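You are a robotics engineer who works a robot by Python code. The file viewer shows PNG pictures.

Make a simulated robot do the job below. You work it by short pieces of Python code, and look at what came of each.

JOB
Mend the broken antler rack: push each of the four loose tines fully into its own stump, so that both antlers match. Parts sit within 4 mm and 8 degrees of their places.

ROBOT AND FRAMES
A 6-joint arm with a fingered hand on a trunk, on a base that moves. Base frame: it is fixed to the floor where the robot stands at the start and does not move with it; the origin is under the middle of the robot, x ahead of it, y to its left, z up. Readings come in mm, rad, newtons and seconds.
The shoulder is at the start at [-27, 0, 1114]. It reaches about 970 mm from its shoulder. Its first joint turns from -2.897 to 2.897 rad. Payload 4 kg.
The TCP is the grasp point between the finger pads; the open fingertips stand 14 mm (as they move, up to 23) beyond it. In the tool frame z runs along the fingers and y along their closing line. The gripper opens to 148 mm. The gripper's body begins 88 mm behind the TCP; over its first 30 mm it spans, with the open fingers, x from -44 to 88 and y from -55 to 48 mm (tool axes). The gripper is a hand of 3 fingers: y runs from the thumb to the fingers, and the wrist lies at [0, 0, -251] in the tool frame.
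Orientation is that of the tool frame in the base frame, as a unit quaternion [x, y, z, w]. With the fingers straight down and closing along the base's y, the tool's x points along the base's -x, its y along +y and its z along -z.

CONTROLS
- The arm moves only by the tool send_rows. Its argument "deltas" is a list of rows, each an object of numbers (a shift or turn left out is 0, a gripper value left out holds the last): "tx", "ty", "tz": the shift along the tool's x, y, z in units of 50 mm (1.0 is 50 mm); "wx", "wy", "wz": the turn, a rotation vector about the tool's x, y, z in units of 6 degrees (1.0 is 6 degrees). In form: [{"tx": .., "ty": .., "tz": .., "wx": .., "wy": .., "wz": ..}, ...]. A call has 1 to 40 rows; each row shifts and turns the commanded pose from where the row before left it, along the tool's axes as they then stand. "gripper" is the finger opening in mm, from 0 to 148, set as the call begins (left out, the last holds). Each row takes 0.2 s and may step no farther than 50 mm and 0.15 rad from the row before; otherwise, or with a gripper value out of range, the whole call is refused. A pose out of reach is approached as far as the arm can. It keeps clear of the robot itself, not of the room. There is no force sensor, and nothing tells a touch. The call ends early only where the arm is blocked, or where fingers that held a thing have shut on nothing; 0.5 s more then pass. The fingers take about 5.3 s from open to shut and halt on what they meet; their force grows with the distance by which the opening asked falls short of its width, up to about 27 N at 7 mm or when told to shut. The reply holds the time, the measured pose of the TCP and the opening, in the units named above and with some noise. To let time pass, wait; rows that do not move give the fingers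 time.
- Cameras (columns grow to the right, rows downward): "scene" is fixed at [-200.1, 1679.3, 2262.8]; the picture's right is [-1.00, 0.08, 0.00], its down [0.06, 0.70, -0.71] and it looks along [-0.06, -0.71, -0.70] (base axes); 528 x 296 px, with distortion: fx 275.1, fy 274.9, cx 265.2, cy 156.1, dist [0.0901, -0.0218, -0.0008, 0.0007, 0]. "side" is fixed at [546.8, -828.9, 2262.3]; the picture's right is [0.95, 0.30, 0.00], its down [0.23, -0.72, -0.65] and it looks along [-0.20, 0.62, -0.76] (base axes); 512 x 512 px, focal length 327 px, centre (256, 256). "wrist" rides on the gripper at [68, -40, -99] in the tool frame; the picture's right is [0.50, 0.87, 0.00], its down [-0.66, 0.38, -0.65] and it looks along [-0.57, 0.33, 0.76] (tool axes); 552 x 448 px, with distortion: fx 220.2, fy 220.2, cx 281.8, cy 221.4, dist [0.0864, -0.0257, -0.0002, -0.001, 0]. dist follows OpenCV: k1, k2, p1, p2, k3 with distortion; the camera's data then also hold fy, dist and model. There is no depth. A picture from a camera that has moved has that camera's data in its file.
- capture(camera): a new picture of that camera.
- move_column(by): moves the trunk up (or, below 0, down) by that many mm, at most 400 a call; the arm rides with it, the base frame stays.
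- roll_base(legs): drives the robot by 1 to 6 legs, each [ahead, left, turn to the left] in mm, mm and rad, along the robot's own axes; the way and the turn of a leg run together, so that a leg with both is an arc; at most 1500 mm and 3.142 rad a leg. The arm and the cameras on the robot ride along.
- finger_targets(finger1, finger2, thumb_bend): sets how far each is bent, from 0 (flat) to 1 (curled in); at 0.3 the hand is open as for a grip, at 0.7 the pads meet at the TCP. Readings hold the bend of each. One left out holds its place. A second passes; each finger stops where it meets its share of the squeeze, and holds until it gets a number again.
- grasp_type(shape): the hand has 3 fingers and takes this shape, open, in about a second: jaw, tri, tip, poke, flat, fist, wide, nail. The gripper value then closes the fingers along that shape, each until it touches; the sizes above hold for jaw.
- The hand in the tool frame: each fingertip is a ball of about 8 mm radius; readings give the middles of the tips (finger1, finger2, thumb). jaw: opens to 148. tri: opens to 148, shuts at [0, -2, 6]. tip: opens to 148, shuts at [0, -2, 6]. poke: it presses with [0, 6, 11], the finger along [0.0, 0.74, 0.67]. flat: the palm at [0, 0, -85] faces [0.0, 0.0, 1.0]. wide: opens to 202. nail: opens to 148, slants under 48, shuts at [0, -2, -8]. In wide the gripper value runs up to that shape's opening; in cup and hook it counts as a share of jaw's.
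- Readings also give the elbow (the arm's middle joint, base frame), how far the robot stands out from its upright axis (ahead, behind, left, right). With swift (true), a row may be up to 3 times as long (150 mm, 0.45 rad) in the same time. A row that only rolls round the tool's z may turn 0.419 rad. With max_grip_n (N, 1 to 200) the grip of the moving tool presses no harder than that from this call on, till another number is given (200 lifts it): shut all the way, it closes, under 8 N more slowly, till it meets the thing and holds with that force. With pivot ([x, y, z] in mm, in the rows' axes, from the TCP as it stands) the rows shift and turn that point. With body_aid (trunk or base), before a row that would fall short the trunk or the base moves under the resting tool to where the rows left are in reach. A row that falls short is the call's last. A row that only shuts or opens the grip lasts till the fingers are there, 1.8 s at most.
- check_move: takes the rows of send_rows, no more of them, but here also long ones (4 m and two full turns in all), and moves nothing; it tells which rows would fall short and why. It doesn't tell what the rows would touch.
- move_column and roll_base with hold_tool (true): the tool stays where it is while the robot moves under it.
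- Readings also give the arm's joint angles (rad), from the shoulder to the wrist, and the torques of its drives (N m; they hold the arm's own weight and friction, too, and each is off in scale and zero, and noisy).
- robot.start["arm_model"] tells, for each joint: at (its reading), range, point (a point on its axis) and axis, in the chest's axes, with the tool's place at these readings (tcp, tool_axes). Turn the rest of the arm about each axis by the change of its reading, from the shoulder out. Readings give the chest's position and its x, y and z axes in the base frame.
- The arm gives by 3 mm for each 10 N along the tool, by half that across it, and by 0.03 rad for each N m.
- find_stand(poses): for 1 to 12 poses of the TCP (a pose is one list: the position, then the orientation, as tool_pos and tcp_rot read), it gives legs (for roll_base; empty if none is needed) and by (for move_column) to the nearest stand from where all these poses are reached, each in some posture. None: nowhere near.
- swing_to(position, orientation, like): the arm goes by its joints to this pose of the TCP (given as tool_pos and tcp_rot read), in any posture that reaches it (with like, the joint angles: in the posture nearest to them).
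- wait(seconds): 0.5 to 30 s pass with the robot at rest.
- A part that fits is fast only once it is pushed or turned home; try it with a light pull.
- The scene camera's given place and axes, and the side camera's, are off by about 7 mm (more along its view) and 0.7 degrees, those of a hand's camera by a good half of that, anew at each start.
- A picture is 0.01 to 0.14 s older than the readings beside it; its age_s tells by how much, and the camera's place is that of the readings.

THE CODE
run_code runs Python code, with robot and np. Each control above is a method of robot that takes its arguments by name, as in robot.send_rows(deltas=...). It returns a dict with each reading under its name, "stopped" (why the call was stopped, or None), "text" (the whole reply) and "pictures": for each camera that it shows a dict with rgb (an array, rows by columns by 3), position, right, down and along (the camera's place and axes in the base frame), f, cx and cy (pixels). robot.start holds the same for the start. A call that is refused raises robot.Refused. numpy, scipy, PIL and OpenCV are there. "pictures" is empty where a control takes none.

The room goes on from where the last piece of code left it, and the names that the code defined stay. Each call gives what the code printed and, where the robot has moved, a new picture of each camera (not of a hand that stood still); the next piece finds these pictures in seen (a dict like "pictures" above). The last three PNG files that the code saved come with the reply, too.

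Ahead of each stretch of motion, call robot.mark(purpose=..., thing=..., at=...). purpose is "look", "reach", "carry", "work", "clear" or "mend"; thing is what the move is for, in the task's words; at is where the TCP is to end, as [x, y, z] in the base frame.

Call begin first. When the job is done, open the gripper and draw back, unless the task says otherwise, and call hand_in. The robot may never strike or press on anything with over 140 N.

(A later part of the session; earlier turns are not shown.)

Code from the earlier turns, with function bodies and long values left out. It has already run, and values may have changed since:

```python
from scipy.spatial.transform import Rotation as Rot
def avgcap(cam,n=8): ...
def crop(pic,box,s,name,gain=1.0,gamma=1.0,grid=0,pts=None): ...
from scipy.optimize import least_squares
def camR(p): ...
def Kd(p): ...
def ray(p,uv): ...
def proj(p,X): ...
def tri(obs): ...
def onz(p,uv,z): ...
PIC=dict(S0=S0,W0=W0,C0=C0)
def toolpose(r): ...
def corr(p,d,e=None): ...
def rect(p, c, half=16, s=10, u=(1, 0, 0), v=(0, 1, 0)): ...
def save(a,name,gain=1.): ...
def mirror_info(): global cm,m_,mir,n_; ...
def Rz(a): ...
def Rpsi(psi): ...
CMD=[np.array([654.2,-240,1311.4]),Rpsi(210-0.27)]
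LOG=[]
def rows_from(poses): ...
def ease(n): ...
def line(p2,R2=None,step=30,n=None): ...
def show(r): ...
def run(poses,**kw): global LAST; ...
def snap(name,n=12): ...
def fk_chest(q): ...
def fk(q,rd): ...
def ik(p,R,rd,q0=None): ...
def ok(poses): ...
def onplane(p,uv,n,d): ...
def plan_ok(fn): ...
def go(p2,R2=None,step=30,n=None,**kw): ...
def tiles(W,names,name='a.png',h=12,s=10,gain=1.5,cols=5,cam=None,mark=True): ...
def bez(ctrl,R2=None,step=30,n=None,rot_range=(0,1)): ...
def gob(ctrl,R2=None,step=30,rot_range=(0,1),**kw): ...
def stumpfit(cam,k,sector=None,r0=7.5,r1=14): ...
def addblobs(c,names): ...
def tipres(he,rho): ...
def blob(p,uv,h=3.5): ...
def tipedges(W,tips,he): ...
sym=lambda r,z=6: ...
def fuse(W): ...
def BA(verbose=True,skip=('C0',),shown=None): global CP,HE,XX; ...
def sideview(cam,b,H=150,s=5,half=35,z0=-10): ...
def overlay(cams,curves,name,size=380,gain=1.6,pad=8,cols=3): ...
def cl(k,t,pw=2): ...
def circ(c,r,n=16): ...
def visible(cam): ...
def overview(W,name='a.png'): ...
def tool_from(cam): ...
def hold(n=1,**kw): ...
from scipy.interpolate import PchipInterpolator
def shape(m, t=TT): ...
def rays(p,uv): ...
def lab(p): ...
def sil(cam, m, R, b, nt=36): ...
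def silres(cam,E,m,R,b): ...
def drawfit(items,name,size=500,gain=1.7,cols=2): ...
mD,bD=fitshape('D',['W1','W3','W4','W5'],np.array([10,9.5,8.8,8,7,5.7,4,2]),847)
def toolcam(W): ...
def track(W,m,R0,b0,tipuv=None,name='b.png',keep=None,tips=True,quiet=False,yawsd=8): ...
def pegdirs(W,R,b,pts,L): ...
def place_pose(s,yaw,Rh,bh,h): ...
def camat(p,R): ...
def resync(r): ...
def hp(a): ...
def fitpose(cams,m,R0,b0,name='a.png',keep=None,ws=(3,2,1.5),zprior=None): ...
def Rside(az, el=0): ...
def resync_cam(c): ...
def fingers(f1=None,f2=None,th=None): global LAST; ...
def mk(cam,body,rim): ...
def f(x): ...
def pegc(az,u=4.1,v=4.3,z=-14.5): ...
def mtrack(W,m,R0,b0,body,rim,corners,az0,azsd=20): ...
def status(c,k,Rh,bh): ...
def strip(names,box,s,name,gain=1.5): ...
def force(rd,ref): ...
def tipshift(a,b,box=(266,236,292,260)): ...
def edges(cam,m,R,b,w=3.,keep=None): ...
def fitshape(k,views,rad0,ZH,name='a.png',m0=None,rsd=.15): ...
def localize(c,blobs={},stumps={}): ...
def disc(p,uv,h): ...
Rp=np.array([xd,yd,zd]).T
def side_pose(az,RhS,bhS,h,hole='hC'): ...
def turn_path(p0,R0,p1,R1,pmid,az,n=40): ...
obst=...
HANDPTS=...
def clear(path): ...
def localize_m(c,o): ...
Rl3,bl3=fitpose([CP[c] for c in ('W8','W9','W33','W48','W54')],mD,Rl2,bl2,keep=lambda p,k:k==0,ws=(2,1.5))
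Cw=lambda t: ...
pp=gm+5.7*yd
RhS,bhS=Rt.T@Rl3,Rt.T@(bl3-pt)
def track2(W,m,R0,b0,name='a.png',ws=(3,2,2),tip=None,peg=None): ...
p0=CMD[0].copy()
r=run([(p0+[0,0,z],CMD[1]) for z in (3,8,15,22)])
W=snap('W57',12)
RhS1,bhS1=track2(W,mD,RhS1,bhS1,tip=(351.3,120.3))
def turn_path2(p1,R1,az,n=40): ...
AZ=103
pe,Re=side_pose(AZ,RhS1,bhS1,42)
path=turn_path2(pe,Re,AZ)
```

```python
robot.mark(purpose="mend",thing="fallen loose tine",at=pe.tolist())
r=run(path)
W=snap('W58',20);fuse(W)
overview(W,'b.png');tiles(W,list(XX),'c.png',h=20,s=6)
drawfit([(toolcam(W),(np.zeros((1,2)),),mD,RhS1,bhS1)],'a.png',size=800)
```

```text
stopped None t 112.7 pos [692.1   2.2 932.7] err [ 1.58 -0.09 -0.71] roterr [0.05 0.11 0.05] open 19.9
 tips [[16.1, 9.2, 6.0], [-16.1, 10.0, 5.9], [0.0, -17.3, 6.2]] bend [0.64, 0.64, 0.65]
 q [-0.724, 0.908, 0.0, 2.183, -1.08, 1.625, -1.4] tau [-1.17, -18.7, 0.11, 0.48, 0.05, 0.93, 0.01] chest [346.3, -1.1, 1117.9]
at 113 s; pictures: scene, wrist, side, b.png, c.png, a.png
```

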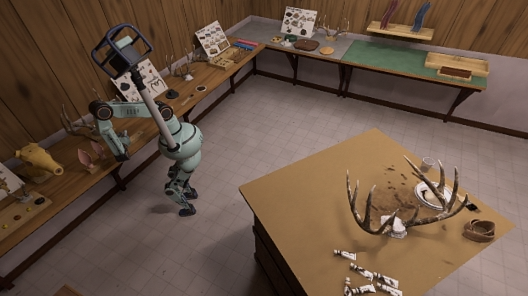

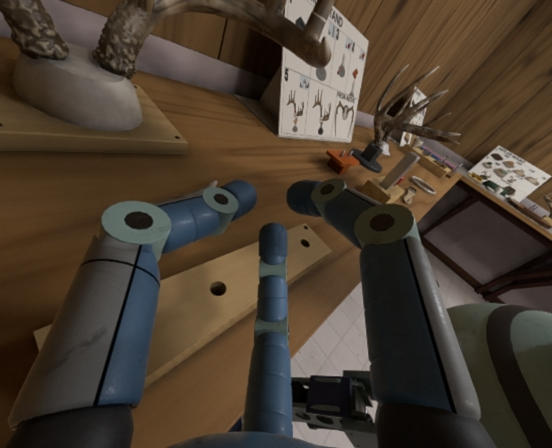

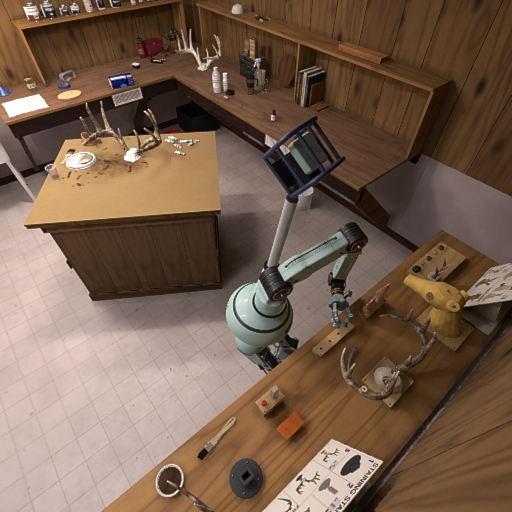

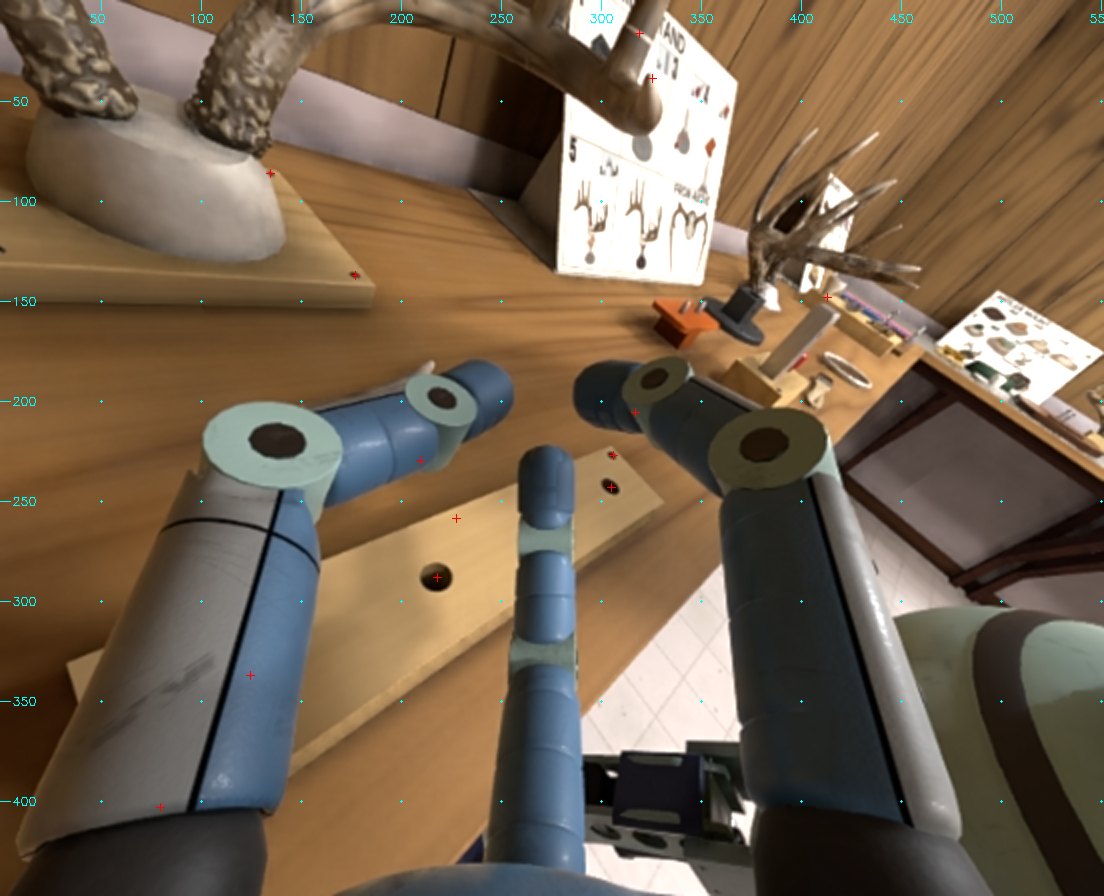

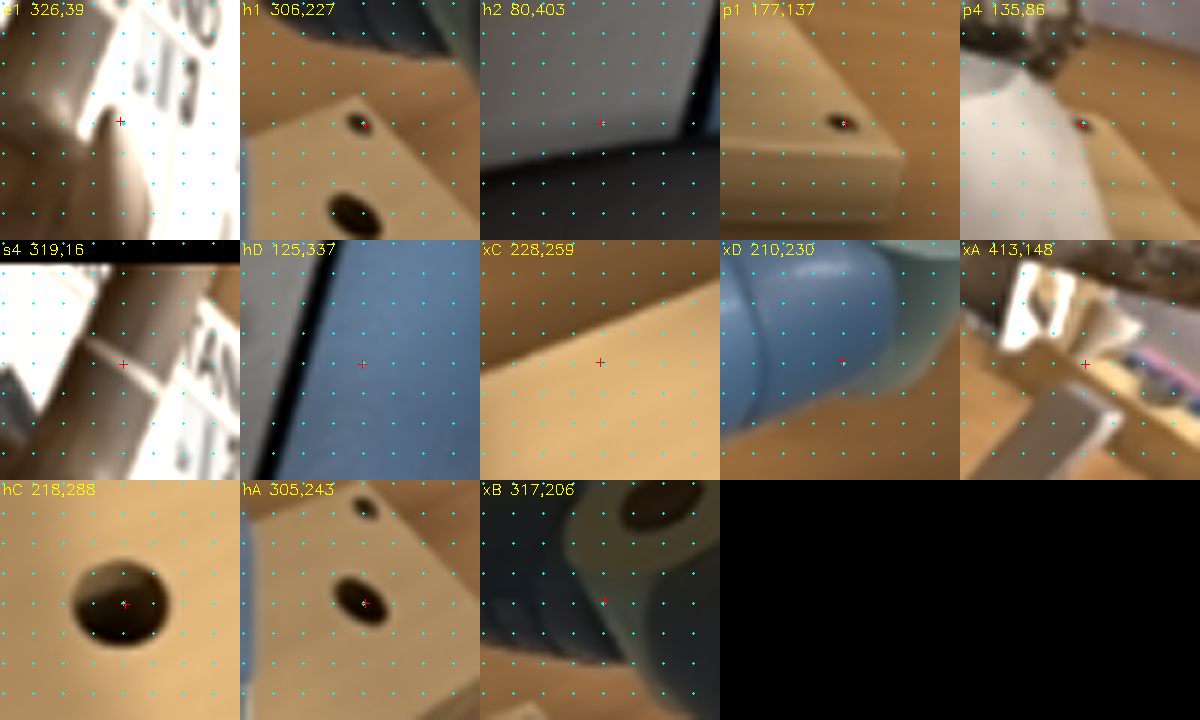

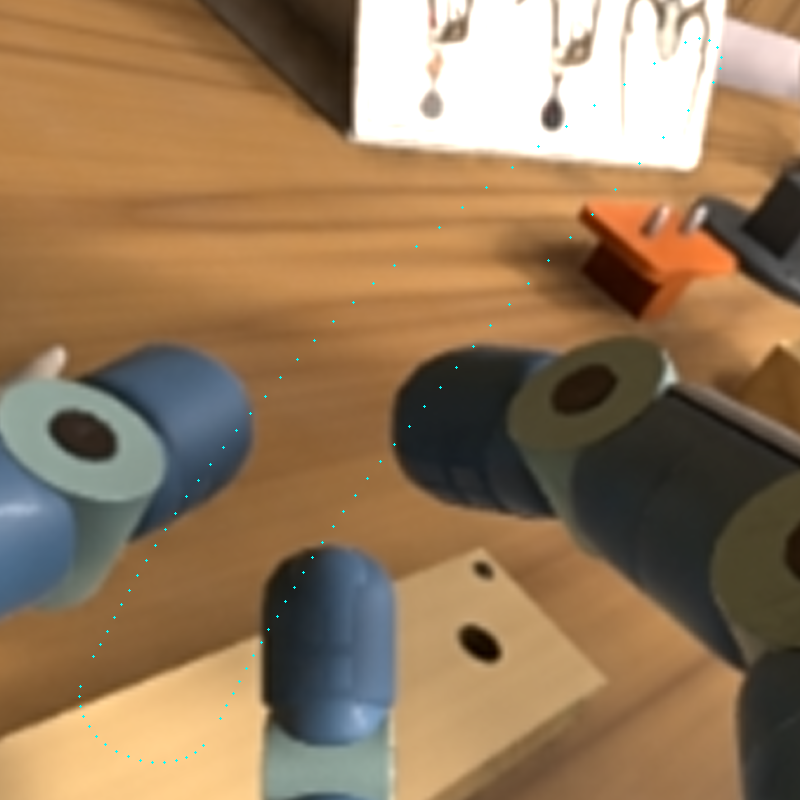

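```python
import inspect
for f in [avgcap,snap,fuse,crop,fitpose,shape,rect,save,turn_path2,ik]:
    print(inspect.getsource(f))
SD4=avgcap('side',12); SC4=avgcap('scene',12)
print(type(SD4))
```

```text
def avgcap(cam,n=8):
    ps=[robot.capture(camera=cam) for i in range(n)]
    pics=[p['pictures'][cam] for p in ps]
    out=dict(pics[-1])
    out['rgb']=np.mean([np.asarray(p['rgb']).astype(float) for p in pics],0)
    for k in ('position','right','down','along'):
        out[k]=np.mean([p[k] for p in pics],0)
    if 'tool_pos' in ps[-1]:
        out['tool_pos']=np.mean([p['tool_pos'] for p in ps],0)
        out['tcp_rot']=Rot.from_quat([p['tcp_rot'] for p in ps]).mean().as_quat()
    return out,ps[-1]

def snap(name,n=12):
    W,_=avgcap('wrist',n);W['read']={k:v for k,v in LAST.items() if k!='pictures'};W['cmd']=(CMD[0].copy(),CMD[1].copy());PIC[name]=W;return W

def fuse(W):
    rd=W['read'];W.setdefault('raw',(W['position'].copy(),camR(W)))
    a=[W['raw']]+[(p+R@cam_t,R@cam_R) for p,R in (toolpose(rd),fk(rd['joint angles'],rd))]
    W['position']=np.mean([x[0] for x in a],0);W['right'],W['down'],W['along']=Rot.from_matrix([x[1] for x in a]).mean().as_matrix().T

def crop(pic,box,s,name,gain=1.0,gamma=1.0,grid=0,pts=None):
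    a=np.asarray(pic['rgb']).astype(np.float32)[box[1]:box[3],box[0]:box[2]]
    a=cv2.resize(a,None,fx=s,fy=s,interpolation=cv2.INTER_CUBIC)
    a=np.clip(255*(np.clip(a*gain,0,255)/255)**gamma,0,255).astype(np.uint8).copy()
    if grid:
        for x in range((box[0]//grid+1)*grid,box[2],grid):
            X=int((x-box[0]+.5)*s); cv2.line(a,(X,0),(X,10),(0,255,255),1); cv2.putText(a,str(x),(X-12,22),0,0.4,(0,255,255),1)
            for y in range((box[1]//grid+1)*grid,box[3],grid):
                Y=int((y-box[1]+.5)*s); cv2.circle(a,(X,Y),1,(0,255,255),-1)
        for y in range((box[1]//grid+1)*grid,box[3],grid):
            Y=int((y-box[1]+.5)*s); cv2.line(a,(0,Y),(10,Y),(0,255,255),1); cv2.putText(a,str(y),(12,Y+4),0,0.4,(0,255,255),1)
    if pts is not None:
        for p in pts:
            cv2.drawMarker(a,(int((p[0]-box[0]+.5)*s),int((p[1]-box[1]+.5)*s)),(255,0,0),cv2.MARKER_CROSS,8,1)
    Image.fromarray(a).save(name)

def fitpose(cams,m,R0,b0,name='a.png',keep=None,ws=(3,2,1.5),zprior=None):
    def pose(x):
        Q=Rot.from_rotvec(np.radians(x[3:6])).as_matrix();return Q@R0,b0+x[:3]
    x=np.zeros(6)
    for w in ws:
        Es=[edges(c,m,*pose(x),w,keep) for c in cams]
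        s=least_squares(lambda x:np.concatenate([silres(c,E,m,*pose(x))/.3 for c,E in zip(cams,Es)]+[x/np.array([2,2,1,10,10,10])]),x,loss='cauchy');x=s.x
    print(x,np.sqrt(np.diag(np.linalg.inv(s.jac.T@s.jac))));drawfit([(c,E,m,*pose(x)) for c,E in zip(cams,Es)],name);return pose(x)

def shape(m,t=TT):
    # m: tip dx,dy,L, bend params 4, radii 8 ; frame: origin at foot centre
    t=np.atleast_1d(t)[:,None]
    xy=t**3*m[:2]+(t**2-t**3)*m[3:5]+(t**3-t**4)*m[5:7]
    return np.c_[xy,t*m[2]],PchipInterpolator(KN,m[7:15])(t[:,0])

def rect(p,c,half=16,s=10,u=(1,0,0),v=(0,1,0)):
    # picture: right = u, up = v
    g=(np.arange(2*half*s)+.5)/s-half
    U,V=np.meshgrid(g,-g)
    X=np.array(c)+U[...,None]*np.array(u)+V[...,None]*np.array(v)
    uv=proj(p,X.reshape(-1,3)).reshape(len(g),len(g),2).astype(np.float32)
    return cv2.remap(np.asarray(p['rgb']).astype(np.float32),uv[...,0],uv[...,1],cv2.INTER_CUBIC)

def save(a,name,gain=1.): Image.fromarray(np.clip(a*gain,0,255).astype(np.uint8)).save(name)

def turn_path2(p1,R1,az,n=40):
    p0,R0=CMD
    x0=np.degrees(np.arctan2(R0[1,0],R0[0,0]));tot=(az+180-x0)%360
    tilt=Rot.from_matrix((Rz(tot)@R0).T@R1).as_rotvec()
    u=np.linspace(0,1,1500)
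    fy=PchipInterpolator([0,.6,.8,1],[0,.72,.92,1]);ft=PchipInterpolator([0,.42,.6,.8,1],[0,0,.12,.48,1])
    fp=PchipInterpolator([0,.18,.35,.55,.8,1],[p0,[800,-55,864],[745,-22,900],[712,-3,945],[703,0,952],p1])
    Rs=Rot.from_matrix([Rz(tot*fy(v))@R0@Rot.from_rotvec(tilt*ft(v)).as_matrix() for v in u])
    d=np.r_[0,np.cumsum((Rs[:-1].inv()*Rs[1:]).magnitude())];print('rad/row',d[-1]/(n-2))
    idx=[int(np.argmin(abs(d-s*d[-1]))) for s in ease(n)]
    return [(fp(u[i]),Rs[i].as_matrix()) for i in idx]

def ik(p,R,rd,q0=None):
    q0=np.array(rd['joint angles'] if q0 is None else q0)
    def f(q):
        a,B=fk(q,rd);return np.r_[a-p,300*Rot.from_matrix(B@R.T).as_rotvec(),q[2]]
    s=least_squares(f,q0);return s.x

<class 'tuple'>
at 113 s; pictures: none, as the robot has not moved
```

```python
SD4=SD4[0];SC4=SC4[0]
S4=dict(CP['S0']);S4['rgb']=SD4['rgb'];S4.pop('lab',None)
crop(S4,(300,310,400,410),9,'a.png',gain=1.3,grid=10)
crop(PIC['W58'],(0,0,552,448),2,'b.png',gain=1.5,grid=50)
crop(SC4,(100,60,260,200),6,'c.png',gain=1.3,grid=10)
print(list(CP.keys()))
```

```text
['S0', 'W0', 'W1', 'W2', 'W3', 'W4', 'W5', 'W7', 'W8', 'W9', 'W10', 'W12', 'W13', 'W32', 'W33', 'W34', 'W36', 'W37', 'W44', 'W45', 'W46', 'W49', 'W50', 'W48', 'W47', 'W54', 'W55']
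at 113 s; pictures: a.png, b.png, c.png
```

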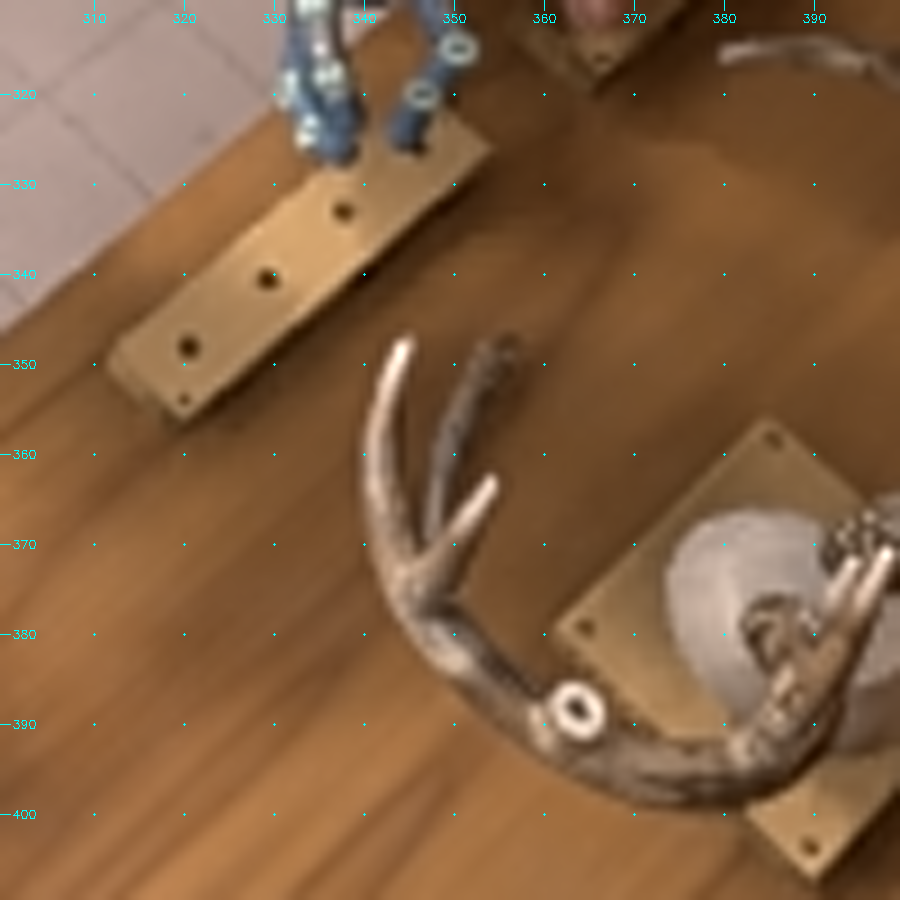

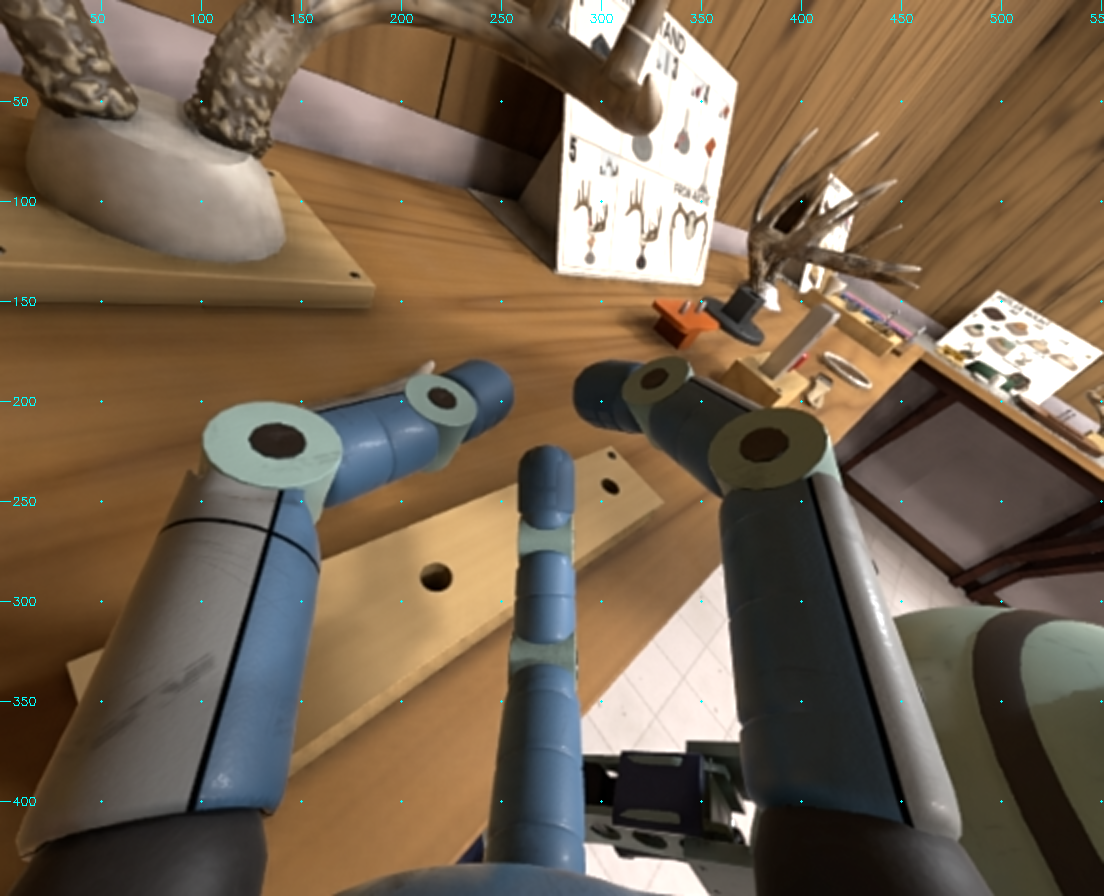

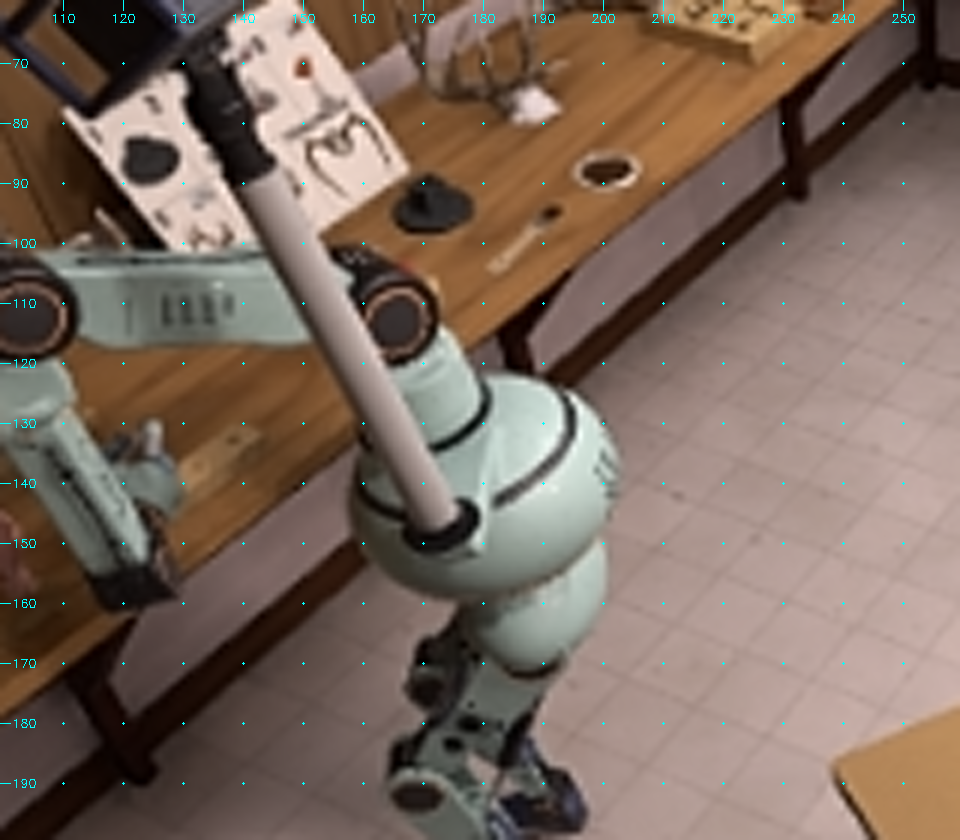

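```python
print('foot',onz(S4,(355.2,348),830),'mid',onz(S4,(349.6,358.5),828),'near tip',onz(S4,(347.5,369),824))
W=PIC['W58'];print('tip',onz(W,(215,181),824))
C,rr=shape(mD)
print('old',Rl3,bl3,(C@Rl3.T+bl3)[[0,60,120,180,-1]])
print(len(C),HANDPTS,obst.shape)
save(rect(S4,(780,-120,828),80,6),'a.png',1.5)
print('Rp',Rp,pp,RhS1,bhS1)
```

```text
foot [789.3  -43.51 830.  ] mid [ 771.21 -102.05  828.  ] near tip [ 769.12 -152.44  824.  ]
tip [ 775.74 -147.57  824.  ]
old [[-0.47  0.1   0.88]
 [ 0.87 -0.11  0.48]
 [ 0.14  0.99 -0.04]] [788.69 -84.5  830.89] [[788.69 -84.5  830.89]
 [811.59 -72.23 829.93]
 [835.67 -62.1  828.67]
 [861.65 -55.48 826.74]
 [889.03 -52.38 823.81]]
240 [[   0    0    0   15]
 [   0    0  -45   65]
 [   0    0 -110   55]
 [   0    0 -180   50]
 [   0    0 -251   65]
 [  70  -41 -105   25]
 [  60   12    5    8]
 [ -62    2    4    8]] (10, 3)
Rp [[ 0.94  0.35  0.  ]
 [ 0.35 -0.94  0.  ]
 [ 0.    0.   -1.  ]] [832.54 -69.27 834.8 ] [[-0.07  0.02  1.  ]
 [-0.96  0.28 -0.08]
 [-0.28 -0.96 -0.  ]] [-45.97  -3.69   5.31]
at 113 s; pictures: a.png
```

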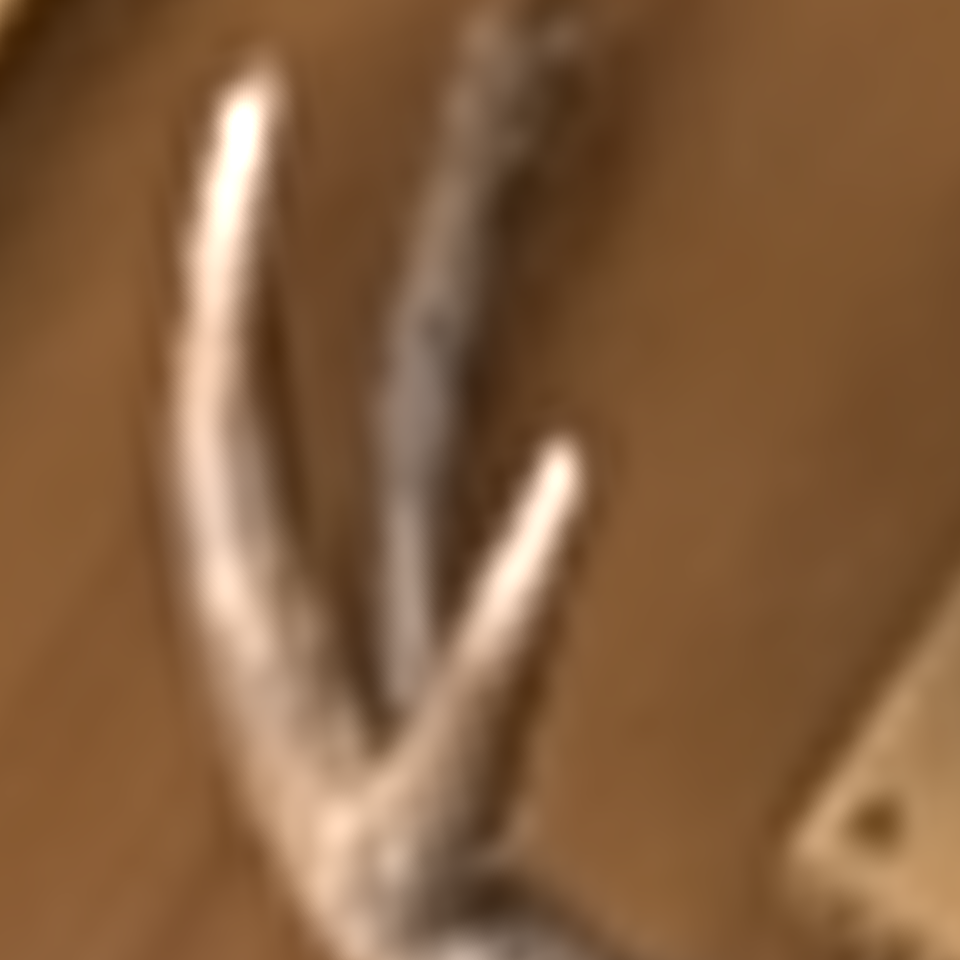

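```python
print(LOG[-1][0].keys())
for i,(rd,p,R) in enumerate(LOG):
    if i<len(LOG)-62: continue
    ft=np.array(rd['fingertips'])
    kk=[k for k in rd if 'bend' in k or 'open' in k or k in('finger1','finger2','time','gripper')]
    print(i,p.round(0),[rd[k] for k in kk],ft.round(1).tolist())
print(LOG[-1][0]['text'])
```

```text
dict_keys(['stopped', 'text', 'time_s', 'tool_pos', 'tcp_rot', 'opening', 'shape', 'bend', 'fingertips', 'joint angles', 'joint torques', 'elbow', "joints allow a turn about the tool's z of", 'trunk travel left (down, up)', 'robot x, y, heading', 'stands out', 'chest position', 'chest axes'])
0 [ 694.  -98. 1151.] [90.0, [0.48, 0.48, 0.43]] [[41.2, 23.9, 5.6], [-41.7, 24.2, 5.3], [0.0, -56.1, 5.9]]
1 [ 722.  -30. 1075.] [60.3, [0.54, 0.54, 0.54]] [[32.1, 18.9, 6.0], [-32.5, 19.2, 6.8], [0.3, -38.1, 6.2]]
2 [729.  50. 975.] [50.8, [0.57, 0.57, 0.56]] [[29.1, 16.0, 6.1], [-29.0, 15.9, 5.9], [0.0, -34.2, 5.8]]
3 [731.  50. 879.] [50.8, [0.57, 0.57, 0.56]] [[29.1, 16.0, 6.1], [-29.0, 15.9, 5.9], [0.0, -34.2, 5.8]]
4 [731.  50. 879.] [14.5, [0.67, 0.66, 0.67]] [[12.9, 8.3, 4.6], [-13.8, 8.3, 4.7], [0.2, -11.2, 5.1]]
5 [731.  50. 927.] [14.5, [0.67, 0.66, 0.67]] [[12.9, 8.3, 4.6], [-13.8, 8.3, 4.7], [0.2, -11.2, 5.1]]
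6 [ 802. -302. 1106.] [0.1, [0.69, 0.69, 0.7]] [[6.9, 4.9, 6.7], [-6.8, 4.7, 6.3], [0.4, -6.5, 7.5]]
7 [699.  -1. 925.] [42.0, [0.59, 0.59, 0.59]] [[24.8, 14.8, 5.5], [-24.3, 14.8, 5.8], [0.0, -29.1, 6.0]]
8 [699.  -1. 865.] [30.7, [0.62, 0.62, 0.62]] [[18.8, 11.1, 4.8], [-19.1, 10.9, 6.3], [0.2, -23.9, 5.8]]
9 [699.  -1. 913.] [11.1, [0.66, 0.66, 0.66]] [[12.4, 9.3, 4.6], [-13.0, 7.6, 5.2], [0.0, -14.0, 5.7]]
10 [ 915. -207. 1040.] [11.0, [0.66, 0.66, 0.66]] [[12.4, 9.3, 4.6], [-13.0, 7.6, 5.2], [0.0, -14.0, 5.7]]
11 [ 915. -207. 1015.] [11.0, [0.66, 0.66, 0.66]] [[12.4, 9.3, 4.6], [-13.0, 7.6, 5.2], [0.0, -14.0, 5.7]]
12 [ 915. -208. 1001.] [11.0, [0.66, 0.66, 0.66]] [[12.4, 9.3, 4.6], [-13.0, 7.6, 5.2], [0.0, -14.0, 5.7]]
13 [ 915. -208.  991.] [11.9, [0.66, 0.66, 0.65]] [[13.2, 5.5, 8.0], [-13.3, 5.4, 6.9], [0.0, -18.6, 6.8]]
14 [ 915. -208. 1001.] [12.0, [0.66, 0.66, 0.66]] [[12.7, 7.8, 6.0], [-12.9, 8.4, 6.2], [0.4, -15.4, 5.8]]
15 [ 915. -208. 1013.] [12.4, [0.67, 0.67, 0.66]] [[9.5, 9.9, 7.0], [-9.4, 7.7, 6.6], [0.0, -16.3, 6.4]]
16 [ 916. -207.  999.] [29.7, [0.62, 0.62, 0.62]] [[20.2, 11.7, 6.2], [-19.8, 12.2, 5.6], [-0.3, -22.9, 6.5]]
17 [ 916. -207.  999.] [13.3, [0.68, 0.67, 0.66]] [[10.7, 6.8, 5.1], [-11.7, 7.5, 5.3], [-0.6, -12.7, 5.6]]
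18 [ 916. -207.  991.] [13.4, [0.68, 0.67, 0.66]] [[10.7, 6.8, 5.1], [-11.7, 7.5, 5.3], [-0.3, -12.5, 4.7]]
19 [ 916. -207.  987.] [14.0, [0.68, 0.67, 0.66]] [[10.7, 6.8, 5.1], [-11.7, 7.5, 5.3], [0.2, -12.3, 3.8]]
20 [ 916. -207. 1000.] [13.9, [0.68, 0.67, 0.66]] [[10.7, 6.8, 5.1], [-11.7, 7.5, 5.3], [0.1, -12.9, 5.1]]
21 [ 916. -207. 1009.] [13.9, [0.68, 0.67, 0.66]] [[10.7, 6.8, 5.1], [-11.7, 7.5, 5.3], [0.1, -12.9, 5.1]]
22 [ 916. -207. 1028.] [13.9, [0.68, 0.67, 0.66]] [[10.7, 6.8, 5.1], [-11.7, 7.5, 5.3], [0.1, -12.9, 5.1]]
23 [ 916. -207.  987.] [14.3, [0.68, 0.67, 0.66]] [[10.7, 6.8, 5.1], [-11.7, 7.5, 5.3], [-0.1, -12.0, 3.8]]
24 [ 916. -207.  998.] [14.4, [0.68, 0.67, 0.66]] [[10.7, 6.8, 5.1], [-11.7, 7.5, 5.3], [0.4, -12.9, 5.5]]
25 [ 916. -207.  999.] [14.4, [0.68, 0.67, 0.66]] [[10.7, 6.8, 5.1], [-11.7, 7.5, 5.3], [0.4, -12.9, 5.5]]
26 [ 916. -207.  979.] [15.3, [0.68, 0.68, 0.66]] [[10.7, 6.8, 5.1], [-11.7, 7.5, 5.3], [0.2, -13.4, 3.6]]
27 [ 916. -207.  999.] [14.7, [0.68, 0.67, 0.66]] [[10.7, 6.8, 5.1], [-11.7, 7.5, 5.3], [0.2, -13.4, 3.6]]
28 [ 916. -207.  995.] [14.7, [0.68, 0.67, 0.66]] [[10.7, 6.8, 5.1], [-11.7, 7.5, 5.3], [0.2, -13.4, 3.6]]
29 [ 916. -207. 1045.] [47.6, [0.57, 0.58, 0.57]] [[27.0, 15.9, 6.6], [-26.5, 15.4, 6.3], [-0.3, -31.6, 6.1]]
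30 [ 628.  -90. 1015.] [47.6, [0.57, 0.58, 0.57]] [[27.0, 15.9, 6.6], [-26.5, 15.4, 6.3], [-0.3, -31.6, 6.1]]
31 [ 633. -100.  912.] [47.6, [0.57, 0.58, 0.57]] [[27.0, 15.9, 6.6], [-26.5, 15.4, 6.3], [-0.3, -31.6, 6.1]]
32 [ 633. -100.  912.] [21.3, [0.68, 0.68, 0.65]] [[12.2, 6.7, 4.0], [-12.0, 6.1, 3.5], [-0.2, -14.6, 3.0]]
33 [ 633. -100.  966.] [21.3, [0.68, 0.68, 0.65]] [[12.2, 6.7, 4.0], [-11.7, 6.3, 3.0], [0.4, -13.5, 3.4]]
34 [ 888. -283. 1128.] [21.3, [0.68, 0.69, 0.65]] [[12.1, 6.0, 4.3], [-11.6, 6.6, 3.3], [0.6, -14.1, 2.8]]
35 [ 888. -284. 1098.] [21.3, [0.68, 0.69, 0.65]] [[12.1, 6.9, 4.3], [-11.6, 6.6, 3.3], [0.4, -12.0, 2.9]]
36 [ 887. -285. 1089.] [21.4, [0.68, 0.69, 0.65]] [[11.8, 6.2, 3.8], [-11.6, 6.6, 3.3], [0.4, -12.0, 2.9]]
37 [ 888. -285. 1082.] [21.3, [0.68, 0.69, 0.65]] [[11.8, 7.7, 4.0], [-11.6, 6.6, 3.3], [0.4, -12.0, 2.9]]
38 [ 888. -285. 1069.] [21.8, [0.68, 0.69, 0.65]] [[12.3, 6.7, 3.5], [-11.6, 6.6, 3.3], [0.4, -12.0, 2.9]]
39 [ 888. -285. 1079.] [21.8, [0.68, 0.69, 0.65]] [[11.7, 6.3, 3.2], [-11.6, 6.6, 3.3], [0.4, -12.0, 2.9]]
40 [ 888. -285. 1081.] [21.8, [0.68, 0.69, 0.65]] [[11.2, 7.5, 2.7], [-11.6, 6.6, 3.3], [0.4, -12.0, 2.9]]
41 [ 888. -285. 1076.] [21.8, [0.68, 0.69, 0.65]] [[11.2, 7.5, 2.7], [-11.6, 6.6, 3.3], [0.4, -12.0, 2.9]]
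42 [ 887. -272. 1186.] [47.5, [0.57, 0.57, 0.57]] [[27.0, 15.5, 6.1], [-27.1, 16.2, 6.5], [-0.1, -31.9, 5.4]]
43 [665. -54. 945.] [40.3, [0.59, 0.6, 0.59]] [[24.0, 13.6, 6.2], [-22.6, 14.4, 5.8], [0.1, -27.8, 6.0]]
44 [667. -52. 871.] [30.9, [0.61, 0.62, 0.62]] [[20.4, 12.1, 5.9], [-20.7, 11.9, 5.7], [0.2, -23.4, 6.0]]
45 [664. -52. 871.] [17.5, [0.67, 0.67, 0.65]] [[12.6, 6.9, 5.7], [-12.9, 7.5, 4.9], [-0.2, -14.5, 4.7]]
46 [664. -52. 923.] [17.0, [0.67, 0.67, 0.66]] [[11.7, 7.3, 4.5], [-12.9, 7.5, 4.9], [-0.2, -14.5, 4.7]]
47 [ 744. -265. 1096.] [17.0, [0.67, 0.67, 0.66]] [[11.7, 7.3, 4.5], [-12.9, 7.5, 4.9], [-0.2, -14.5, 4.7]]
48 [ 744. -266. 1070.] [17.0, [0.67, 0.67, 0.66]] [[11.7, 7.3, 4.5], [-12.9, 7.5, 4.9], [-0.2, -14.5, 4.7]]
49 [ 743. -266. 1060.] [16.7, [0.67, 0.67, 0.66]] [[11.7, 7.3, 4.5], [-12.9, 7.5, 4.9], [-0.2, -14.5, 4.7]]
50 [ 743. -266. 1045.] [17.6, [0.67, 0.67, 0.66]] [[11.7, 7.3, 4.5], [-11.8, 7.4, 4.3], [-0.5, -12.7, 4.1]]
51 [ 743. -266. 1051.] [18.0, [0.68, 0.67, 0.66]] [[11.4, 7.1, 3.7], [-11.8, 7.4, 4.3], [-0.5, -12.7, 4.1]]
52 [ 745. -260. 1131.] [46.7, [0.58, 0.58, 0.57]] [[27.4, 15.8, 6.3], [-26.4, 14.6, 5.2], [-0.2, -31.2, 5.6]]
53 [832. -69. 880.] [46.7, [0.58, 0.58, 0.57]] [[27.4, 15.8, 6.3], [-26.4, 14.6, 5.2], [-0.2, -31.2, 5.6]]
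54 [833. -69. 835.] [46.7, [0.58, 0.58, 0.57]] [[27.4, 15.8, 6.3], [-26.4, 14.6, 5.2], [-0.2, -31.2, 5.6]]
55 [833. -69. 835.] [24.7, [0.71, 0.71, 0.63]] [[5.0, 9.7, 1.1], [-5.8, 8.8, -0.4], [0.4, -18.3, 4.1]]
56 [833. -69. 857.] [22.8, [0.71, 0.71, 0.63]] [[6.1, 8.7, 1.8], [-6.5, 9.3, 1.5], [0.3, -19.2, 4.9]]
57 [691.   2. 933.] [19.9, [0.64, 0.64, 0.65]] [[16.1, 9.2, 6.0], [-16.1, 10.0, 5.9], [0.0, -17.3, 6.2]]
time_s: 112.7
tool_pos: [692.1, 2.2, 932.7]
tcp_rot: [0.537, -0.461, 0.569, 0.418]
opening: 19.9
shape: jaw
bend: [0.64, 0.64, 0.65]
fingertips: [[16.1, 9.2, 6.0], [-16.1, 10.0, 5.9], [0.0, -17.3, 6.2]]
joint angles: [-0.724, 0.908, 0.0, 2.183, -1.08, 1.625, -1.4]
joint torques: [-1.17, -18.7, 0.11, 0.48, 0.05, 0.93, 0.01]
elbow: [639.5, 206.6, 1278.4]
joints allow a turn about the tool's z of: [4.363, -1.571]
trunk travel left (down, up): [-265.0, 52.0]
robot x, y, heading: [404.8, 1.5, -0.005]
stands out: [341.0, 285.0, 360.0, 260.0]
chest position: [346.3, -1.1, 1117.9]
chest axes: [[0.9898, -0.0054, -0.1423], [0.0054, 1.0, -0.0001], [0.1423, -0.0007, 0.9898]]
at 113 s; pictures: none, as the robot has not moved
```

```python
C,rr=shape(mD)
def lying(foot,az,roll=8,dip=2.3):
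    a=np.array([np.cos(np.radians(az))*np.cos(np.radians(dip)),np.sin(np.radians(az))*np.cos(np.radians(dip)),-np.sin(np.radians(dip))])
    l=np.cross([0,0,1],a);l/=np.linalg.norm(l);u=np.cross(a,l)
    x=-(np.cos(np.radians(roll))*l-np.sin(np.radians(roll))*u)
    return np.array([x,np.cross(a,x),a]).T,np.array([foot[0],foot[1],830.8])
Rl4,bl4=lying((789,-46),250)
X=C@Rl4.T+bl4;print(X[[0,60,120,180,-1]])
crop(S4,(335,335,375,380),20,'a.png',gain=1.5,pts=np.r_[sil(S4,mD,Rl4,bl4)[0][::3],proj(S4,bl4-16*Rl4[:,2])])
def pick_pose(Rl,bl,t=.45,z=834.8):
    X=C@Rl.T+bl;i=int(t*239);d=45
    ex=X[i+d]-X[i-d];ex[2]=0;ex/=np.linalg.norm(ex)
    def pose(x):
        e=Rz(x[0])@ex;R=np.array([e,np.cross([0,0,-1],e),[0,0,-1]]).T
        return np.r_[X[i,:2],z]+x[1]*R[:,1],R
    def f(x):
        p,R=pose(x);r=x[2];ft=np.array([[.866*r,.5*r,6],[-.866*r,.5*r,6],[0,-r,6]])@R.T+p
        return (np.linalg.norm(X[None]-ft[:,None],axis=2)-rr).min(1)-8
    s=least_squares(f,[0,5,20]);print('pick',s.x,s.fun);return pose(s.x)
pp4,Rp4=pick_pose(Rl4,bl4);print(pp4,Rp4)
path=bez([[725,-15,935],pp4+[-5,15,85],pp4+[0,0,45]],Rp4,n=20,rot_range=(0,.95))
print(ok(path),clear(path),clear([(pp4,Rp4)]));print(obst)
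print(ik(pp4,Rp4,LAST))
```

```text
[[ 789.    -46.    830.8 ]
 [ 780.39  -70.52  829.72]
 [ 774.07  -95.85  828.24]
 [ 771.54 -122.54  826.27]
 [ 772.8  -150.14  824.25]]
pick [ 3.32  4.69 20.77] [ 0.  0. -0.]
[770.5  -89.58 834.8 ] [[-0.14 -0.99  0.  ]
 [-0.99  0.14  0.  ]
 [ 0.    0.   -1.  ]]
would fall short: row 18 (row 18: joint 6 at its end (1 is at the shoulder); short by 7.0 mm and 0.087 rad; another posture of the arm reaches the last pose; with body_aid the robot looks for a place from which the rows are in reach) [90, 88, 82, 79, 78, 74, 69, 66, 59, 53, 49, 48, 49, 53, 49, 44, 33, 24, 23, 23] [25]
[[ 717.71 -154.23 1012.17]
 [ 846.21   43.31 1011.87]
 [ 875.     58.   1008.  ]
 [ 900.     63.   1005.  ]
 [ 947.78   57.28 1100.56]
 [ 705.   -180.   1010.  ]
 [ 828.    163.   1012.  ]
 [ 815.    160.    950.  ]
 [ 810.    155.    900.  ]
 [ 748.   -252.   1100.  ]]
[ 0.21  0.48  0.    2.17  0.09  0.36 -3.3 ]
at 113 s; pictures: scene, wrist, side, a.png
```

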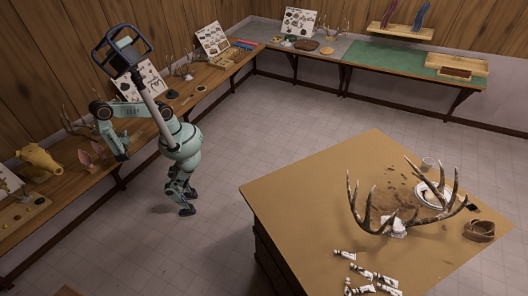

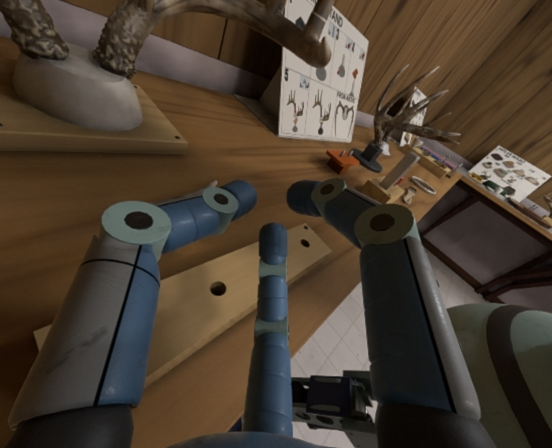

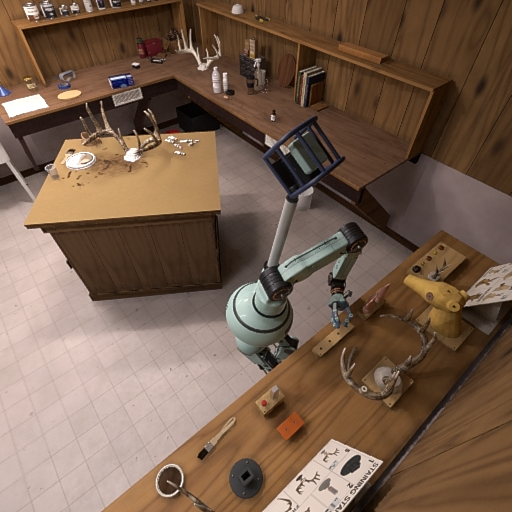

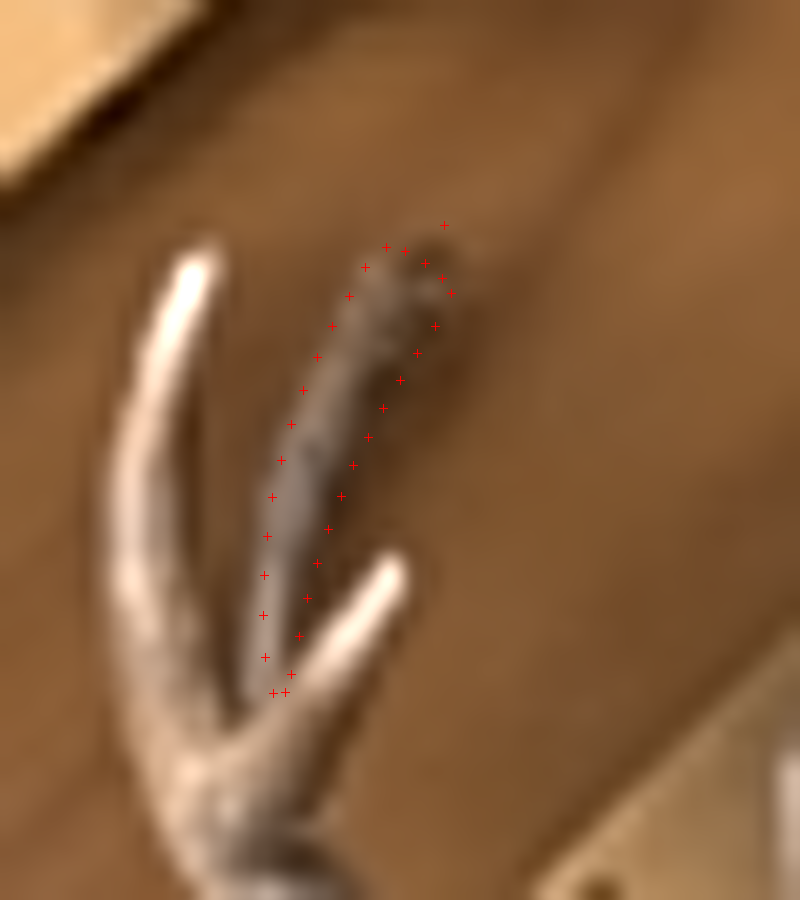

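```python
am=robot.start['arm_model'];print(am if not isinstance(am,dict) else {k:(v if k!='joints' else [j['range'] for j in v]) for k,v in am.items()})
crop(S4,(210,270,330,430),7,'a.png',gain=1.2,grid=10)
Rl4,bl4=lying((787.5,-46),249);pp4,Rp4=pick_pose(Rl4,bl4)
RhS,bhS=Rp4.T@Rl4,Rp4.T@(bl4-pp4);print(RhS,bhS)
for d in [(-110,-170),(-140,-180),(-160,-190),(-140,-200),(-180,-200)]:
    rd=dict(LAST);rd['chest position']=np.array(LAST['chest position'])+[d[0],d[1],0]
    print(d,'n',n_[:2]@(np.array([404.8,1.5])+d))
    print('  pick',ik(pp4,Rp4,rd,[0,.6,0,1.8,0,.5,-3]))
    print('  hole',ik(*side_pose(103,RhS,bhS,0),rd))
    print('  top',ik(XX['hC']+[0,0,33],Rpsi(64),rd,[0,.6,0,1.8,0,.5,1]))
    print('  s3',ik(XX['s3']+[0,0,90],Rpsi(140),rd,[0,.6,0,1.,0,1.5,-.5]))
```

```text
{'at': [0.84299, -0.13561, 0.0, 1.5029, 0.10751, 1.67761, -2.39738], 'range': [[-2.86234, 2.86234], [-1.46608, 2.05949], [0.0, 0.0], [0.03491, 2.56563], [-2.86234, 2.86234], [-2.00713, 2.00713], [-3.00197, 3.00197]], 'point': [[30.0, 0.0, -167.5], [30.0, 0.0, 0.0], [19.9, 11.3, 111.3], [21.4, 9.7, 376.1], [88.3, -65.5, 435.7], [241.5, -237.3, 483.2], [251.5, -237.3, 413.9]], 'axis': [[0.0, 0.0, -1.0], [0.7466, 0.6653, 0.0], [0.0, 0.0, 0.0], [0.7466, 0.6653, 0.0], [0.6516, -0.7312, 0.202], [0.7278, 0.6776, 0.1051], [0.143, -0.0001, -0.9897]], 'slides': [False, False, False, False, False, False, False], 'tcp': [277.3, -237.3, 235.1], 'tool_axes': [[-0.9897, -0.0004, -0.143], [-0.0004, 1.0, -0.0002], [0.143, -0.0001, -0.9897]]}
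pick [ 3.32  4.69 20.77] [-0.  0.  0.]
[[-0.2  -0.07  0.98]
 [ 0.97  0.13  0.2 ]
 [-0.14  0.99  0.04]] [-45.79 -12.02   4.  ]
(-110, -170) n 339.06770596890755
  pick [-0.17  0.63  0.    1.79 -0.04  0.58 -2.78]
  hole [-0.81  1.21 -0.    1.37 -1.1   1.93 -2.13]
  top [-0.39  0.48 -0.    1.96 -0.1   0.58  1.44]
  s3 [ 0.25  0.36  0.    1.34  0.04  1.3  -0.62]
(-140, -180) n 319.2802423155866
  pick [-0.18  0.69 -0.    1.67 -0.04  0.65 -2.78]
  hole [-0.79  1.26 -0.    1.23 -1.15  1.96 -2.23]
  top [-0.38  0.53 -0.    1.84 -0.09  0.64  1.42]
  s3 [ 0.22  0.44 -0.    1.21  0.03  1.36 -0.58]
(-160, -190) n 307.8957084201985
  pick [-0.19  0.73  0.    1.57 -0.04  0.7  -2.77]
  hole [-0.78  1.3   0.    1.12 -1.19  1.98 -2.3 ]
  top [-0.39  0.57 -0.    1.76 -0.08  0.68  1.42]
  s3 [ 0.2   0.49  0.    1.11  0.03  1.4  -0.55]
(-140, -200) n 330.1228935565417
  pick [-0.21  0.7  -0.    1.65 -0.05  0.66 -2.73]
  hole [-0.81  1.29 -0.    1.15 -1.15  1.99 -2.27]
  top [-0.42  0.55  0.    1.81 -0.1   0.65  1.46]
  s3 [ 0.19  0.42 -0.    1.23  0.03  1.35 -0.55]
(-180, -200) n 296.5111745248104
  pick [-0.2   0.77 -0.    1.48 -0.04  0.75 -2.76]
  hole [-0.77  1.35 -0.    0.98 -1.23  2.01 -2.39]
  top [-0.39  0.62  0.    1.66 -0.08  0.73  1.42]
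  s3 [ 0.17  0.56 -0.    1.    0.02  1.44 -0.53]
at 113 s; pictures: a.png
```

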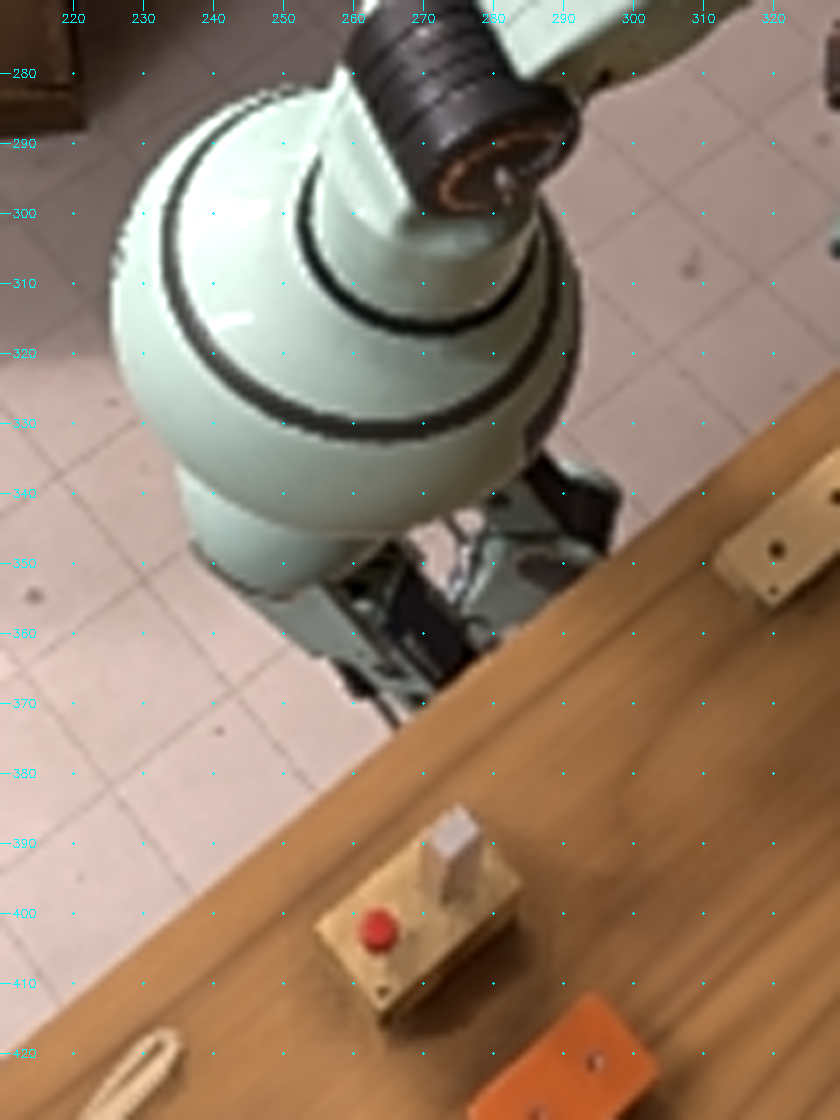

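```python
print('leg',onz(SC4,(185,121),720),onz(SC4,(187,127),620),'next',onz(SC4,(231,78),720))
print('feet',onz(SC4,(191,197),40),onz(SC4,(186,213),40))
print('block',[onz(S4,u,860).round() for u in [(255,402),(272,388)]])
d=(-100,-140);rd=dict(LAST);rd['chest position']=np.array(LAST['chest position'])+[d[0],d[1],0]
print('  pick',ik(pp4,Rp4,rd,[0,.6,0,1.8,0,.5,-3]),'now',ik(CMD[0],CMD[1],rd))
for az in (95,103,110): print('  hole',ik(*side_pose(az,RhS,bhS,0),rd))
crop(SC4,(130,90,260,230),7,'a.png',gain=1.5,grid=10)
```

```text
leg [ 355.62 -397.15  720.  ] [ 362.24 -436.53  620.  ] next [  -58.97 -1145.89   720.  ]
feet [392.83 -54.62  40.  ] [418.59 130.05  40.  ]
block [array([ 420., -425.,  860.]), array([ 471., -349.,  860.])]
  pick [-0.11  0.61  0.    1.85 -0.03  0.55 -2.85] now [-0.8   1.04 -0.    1.59 -1.07  1.86 -1.79]
  hole [-0.75  1.2   0.    1.37 -1.01  1.96 -2.11]
  hole [-0.79  1.17 -0.    1.5  -1.09  1.88 -2.06]
  hole [-0.82  1.14  0.    1.61 -1.17  1.83 -2.01]
at 113 s; pictures: a.png
```

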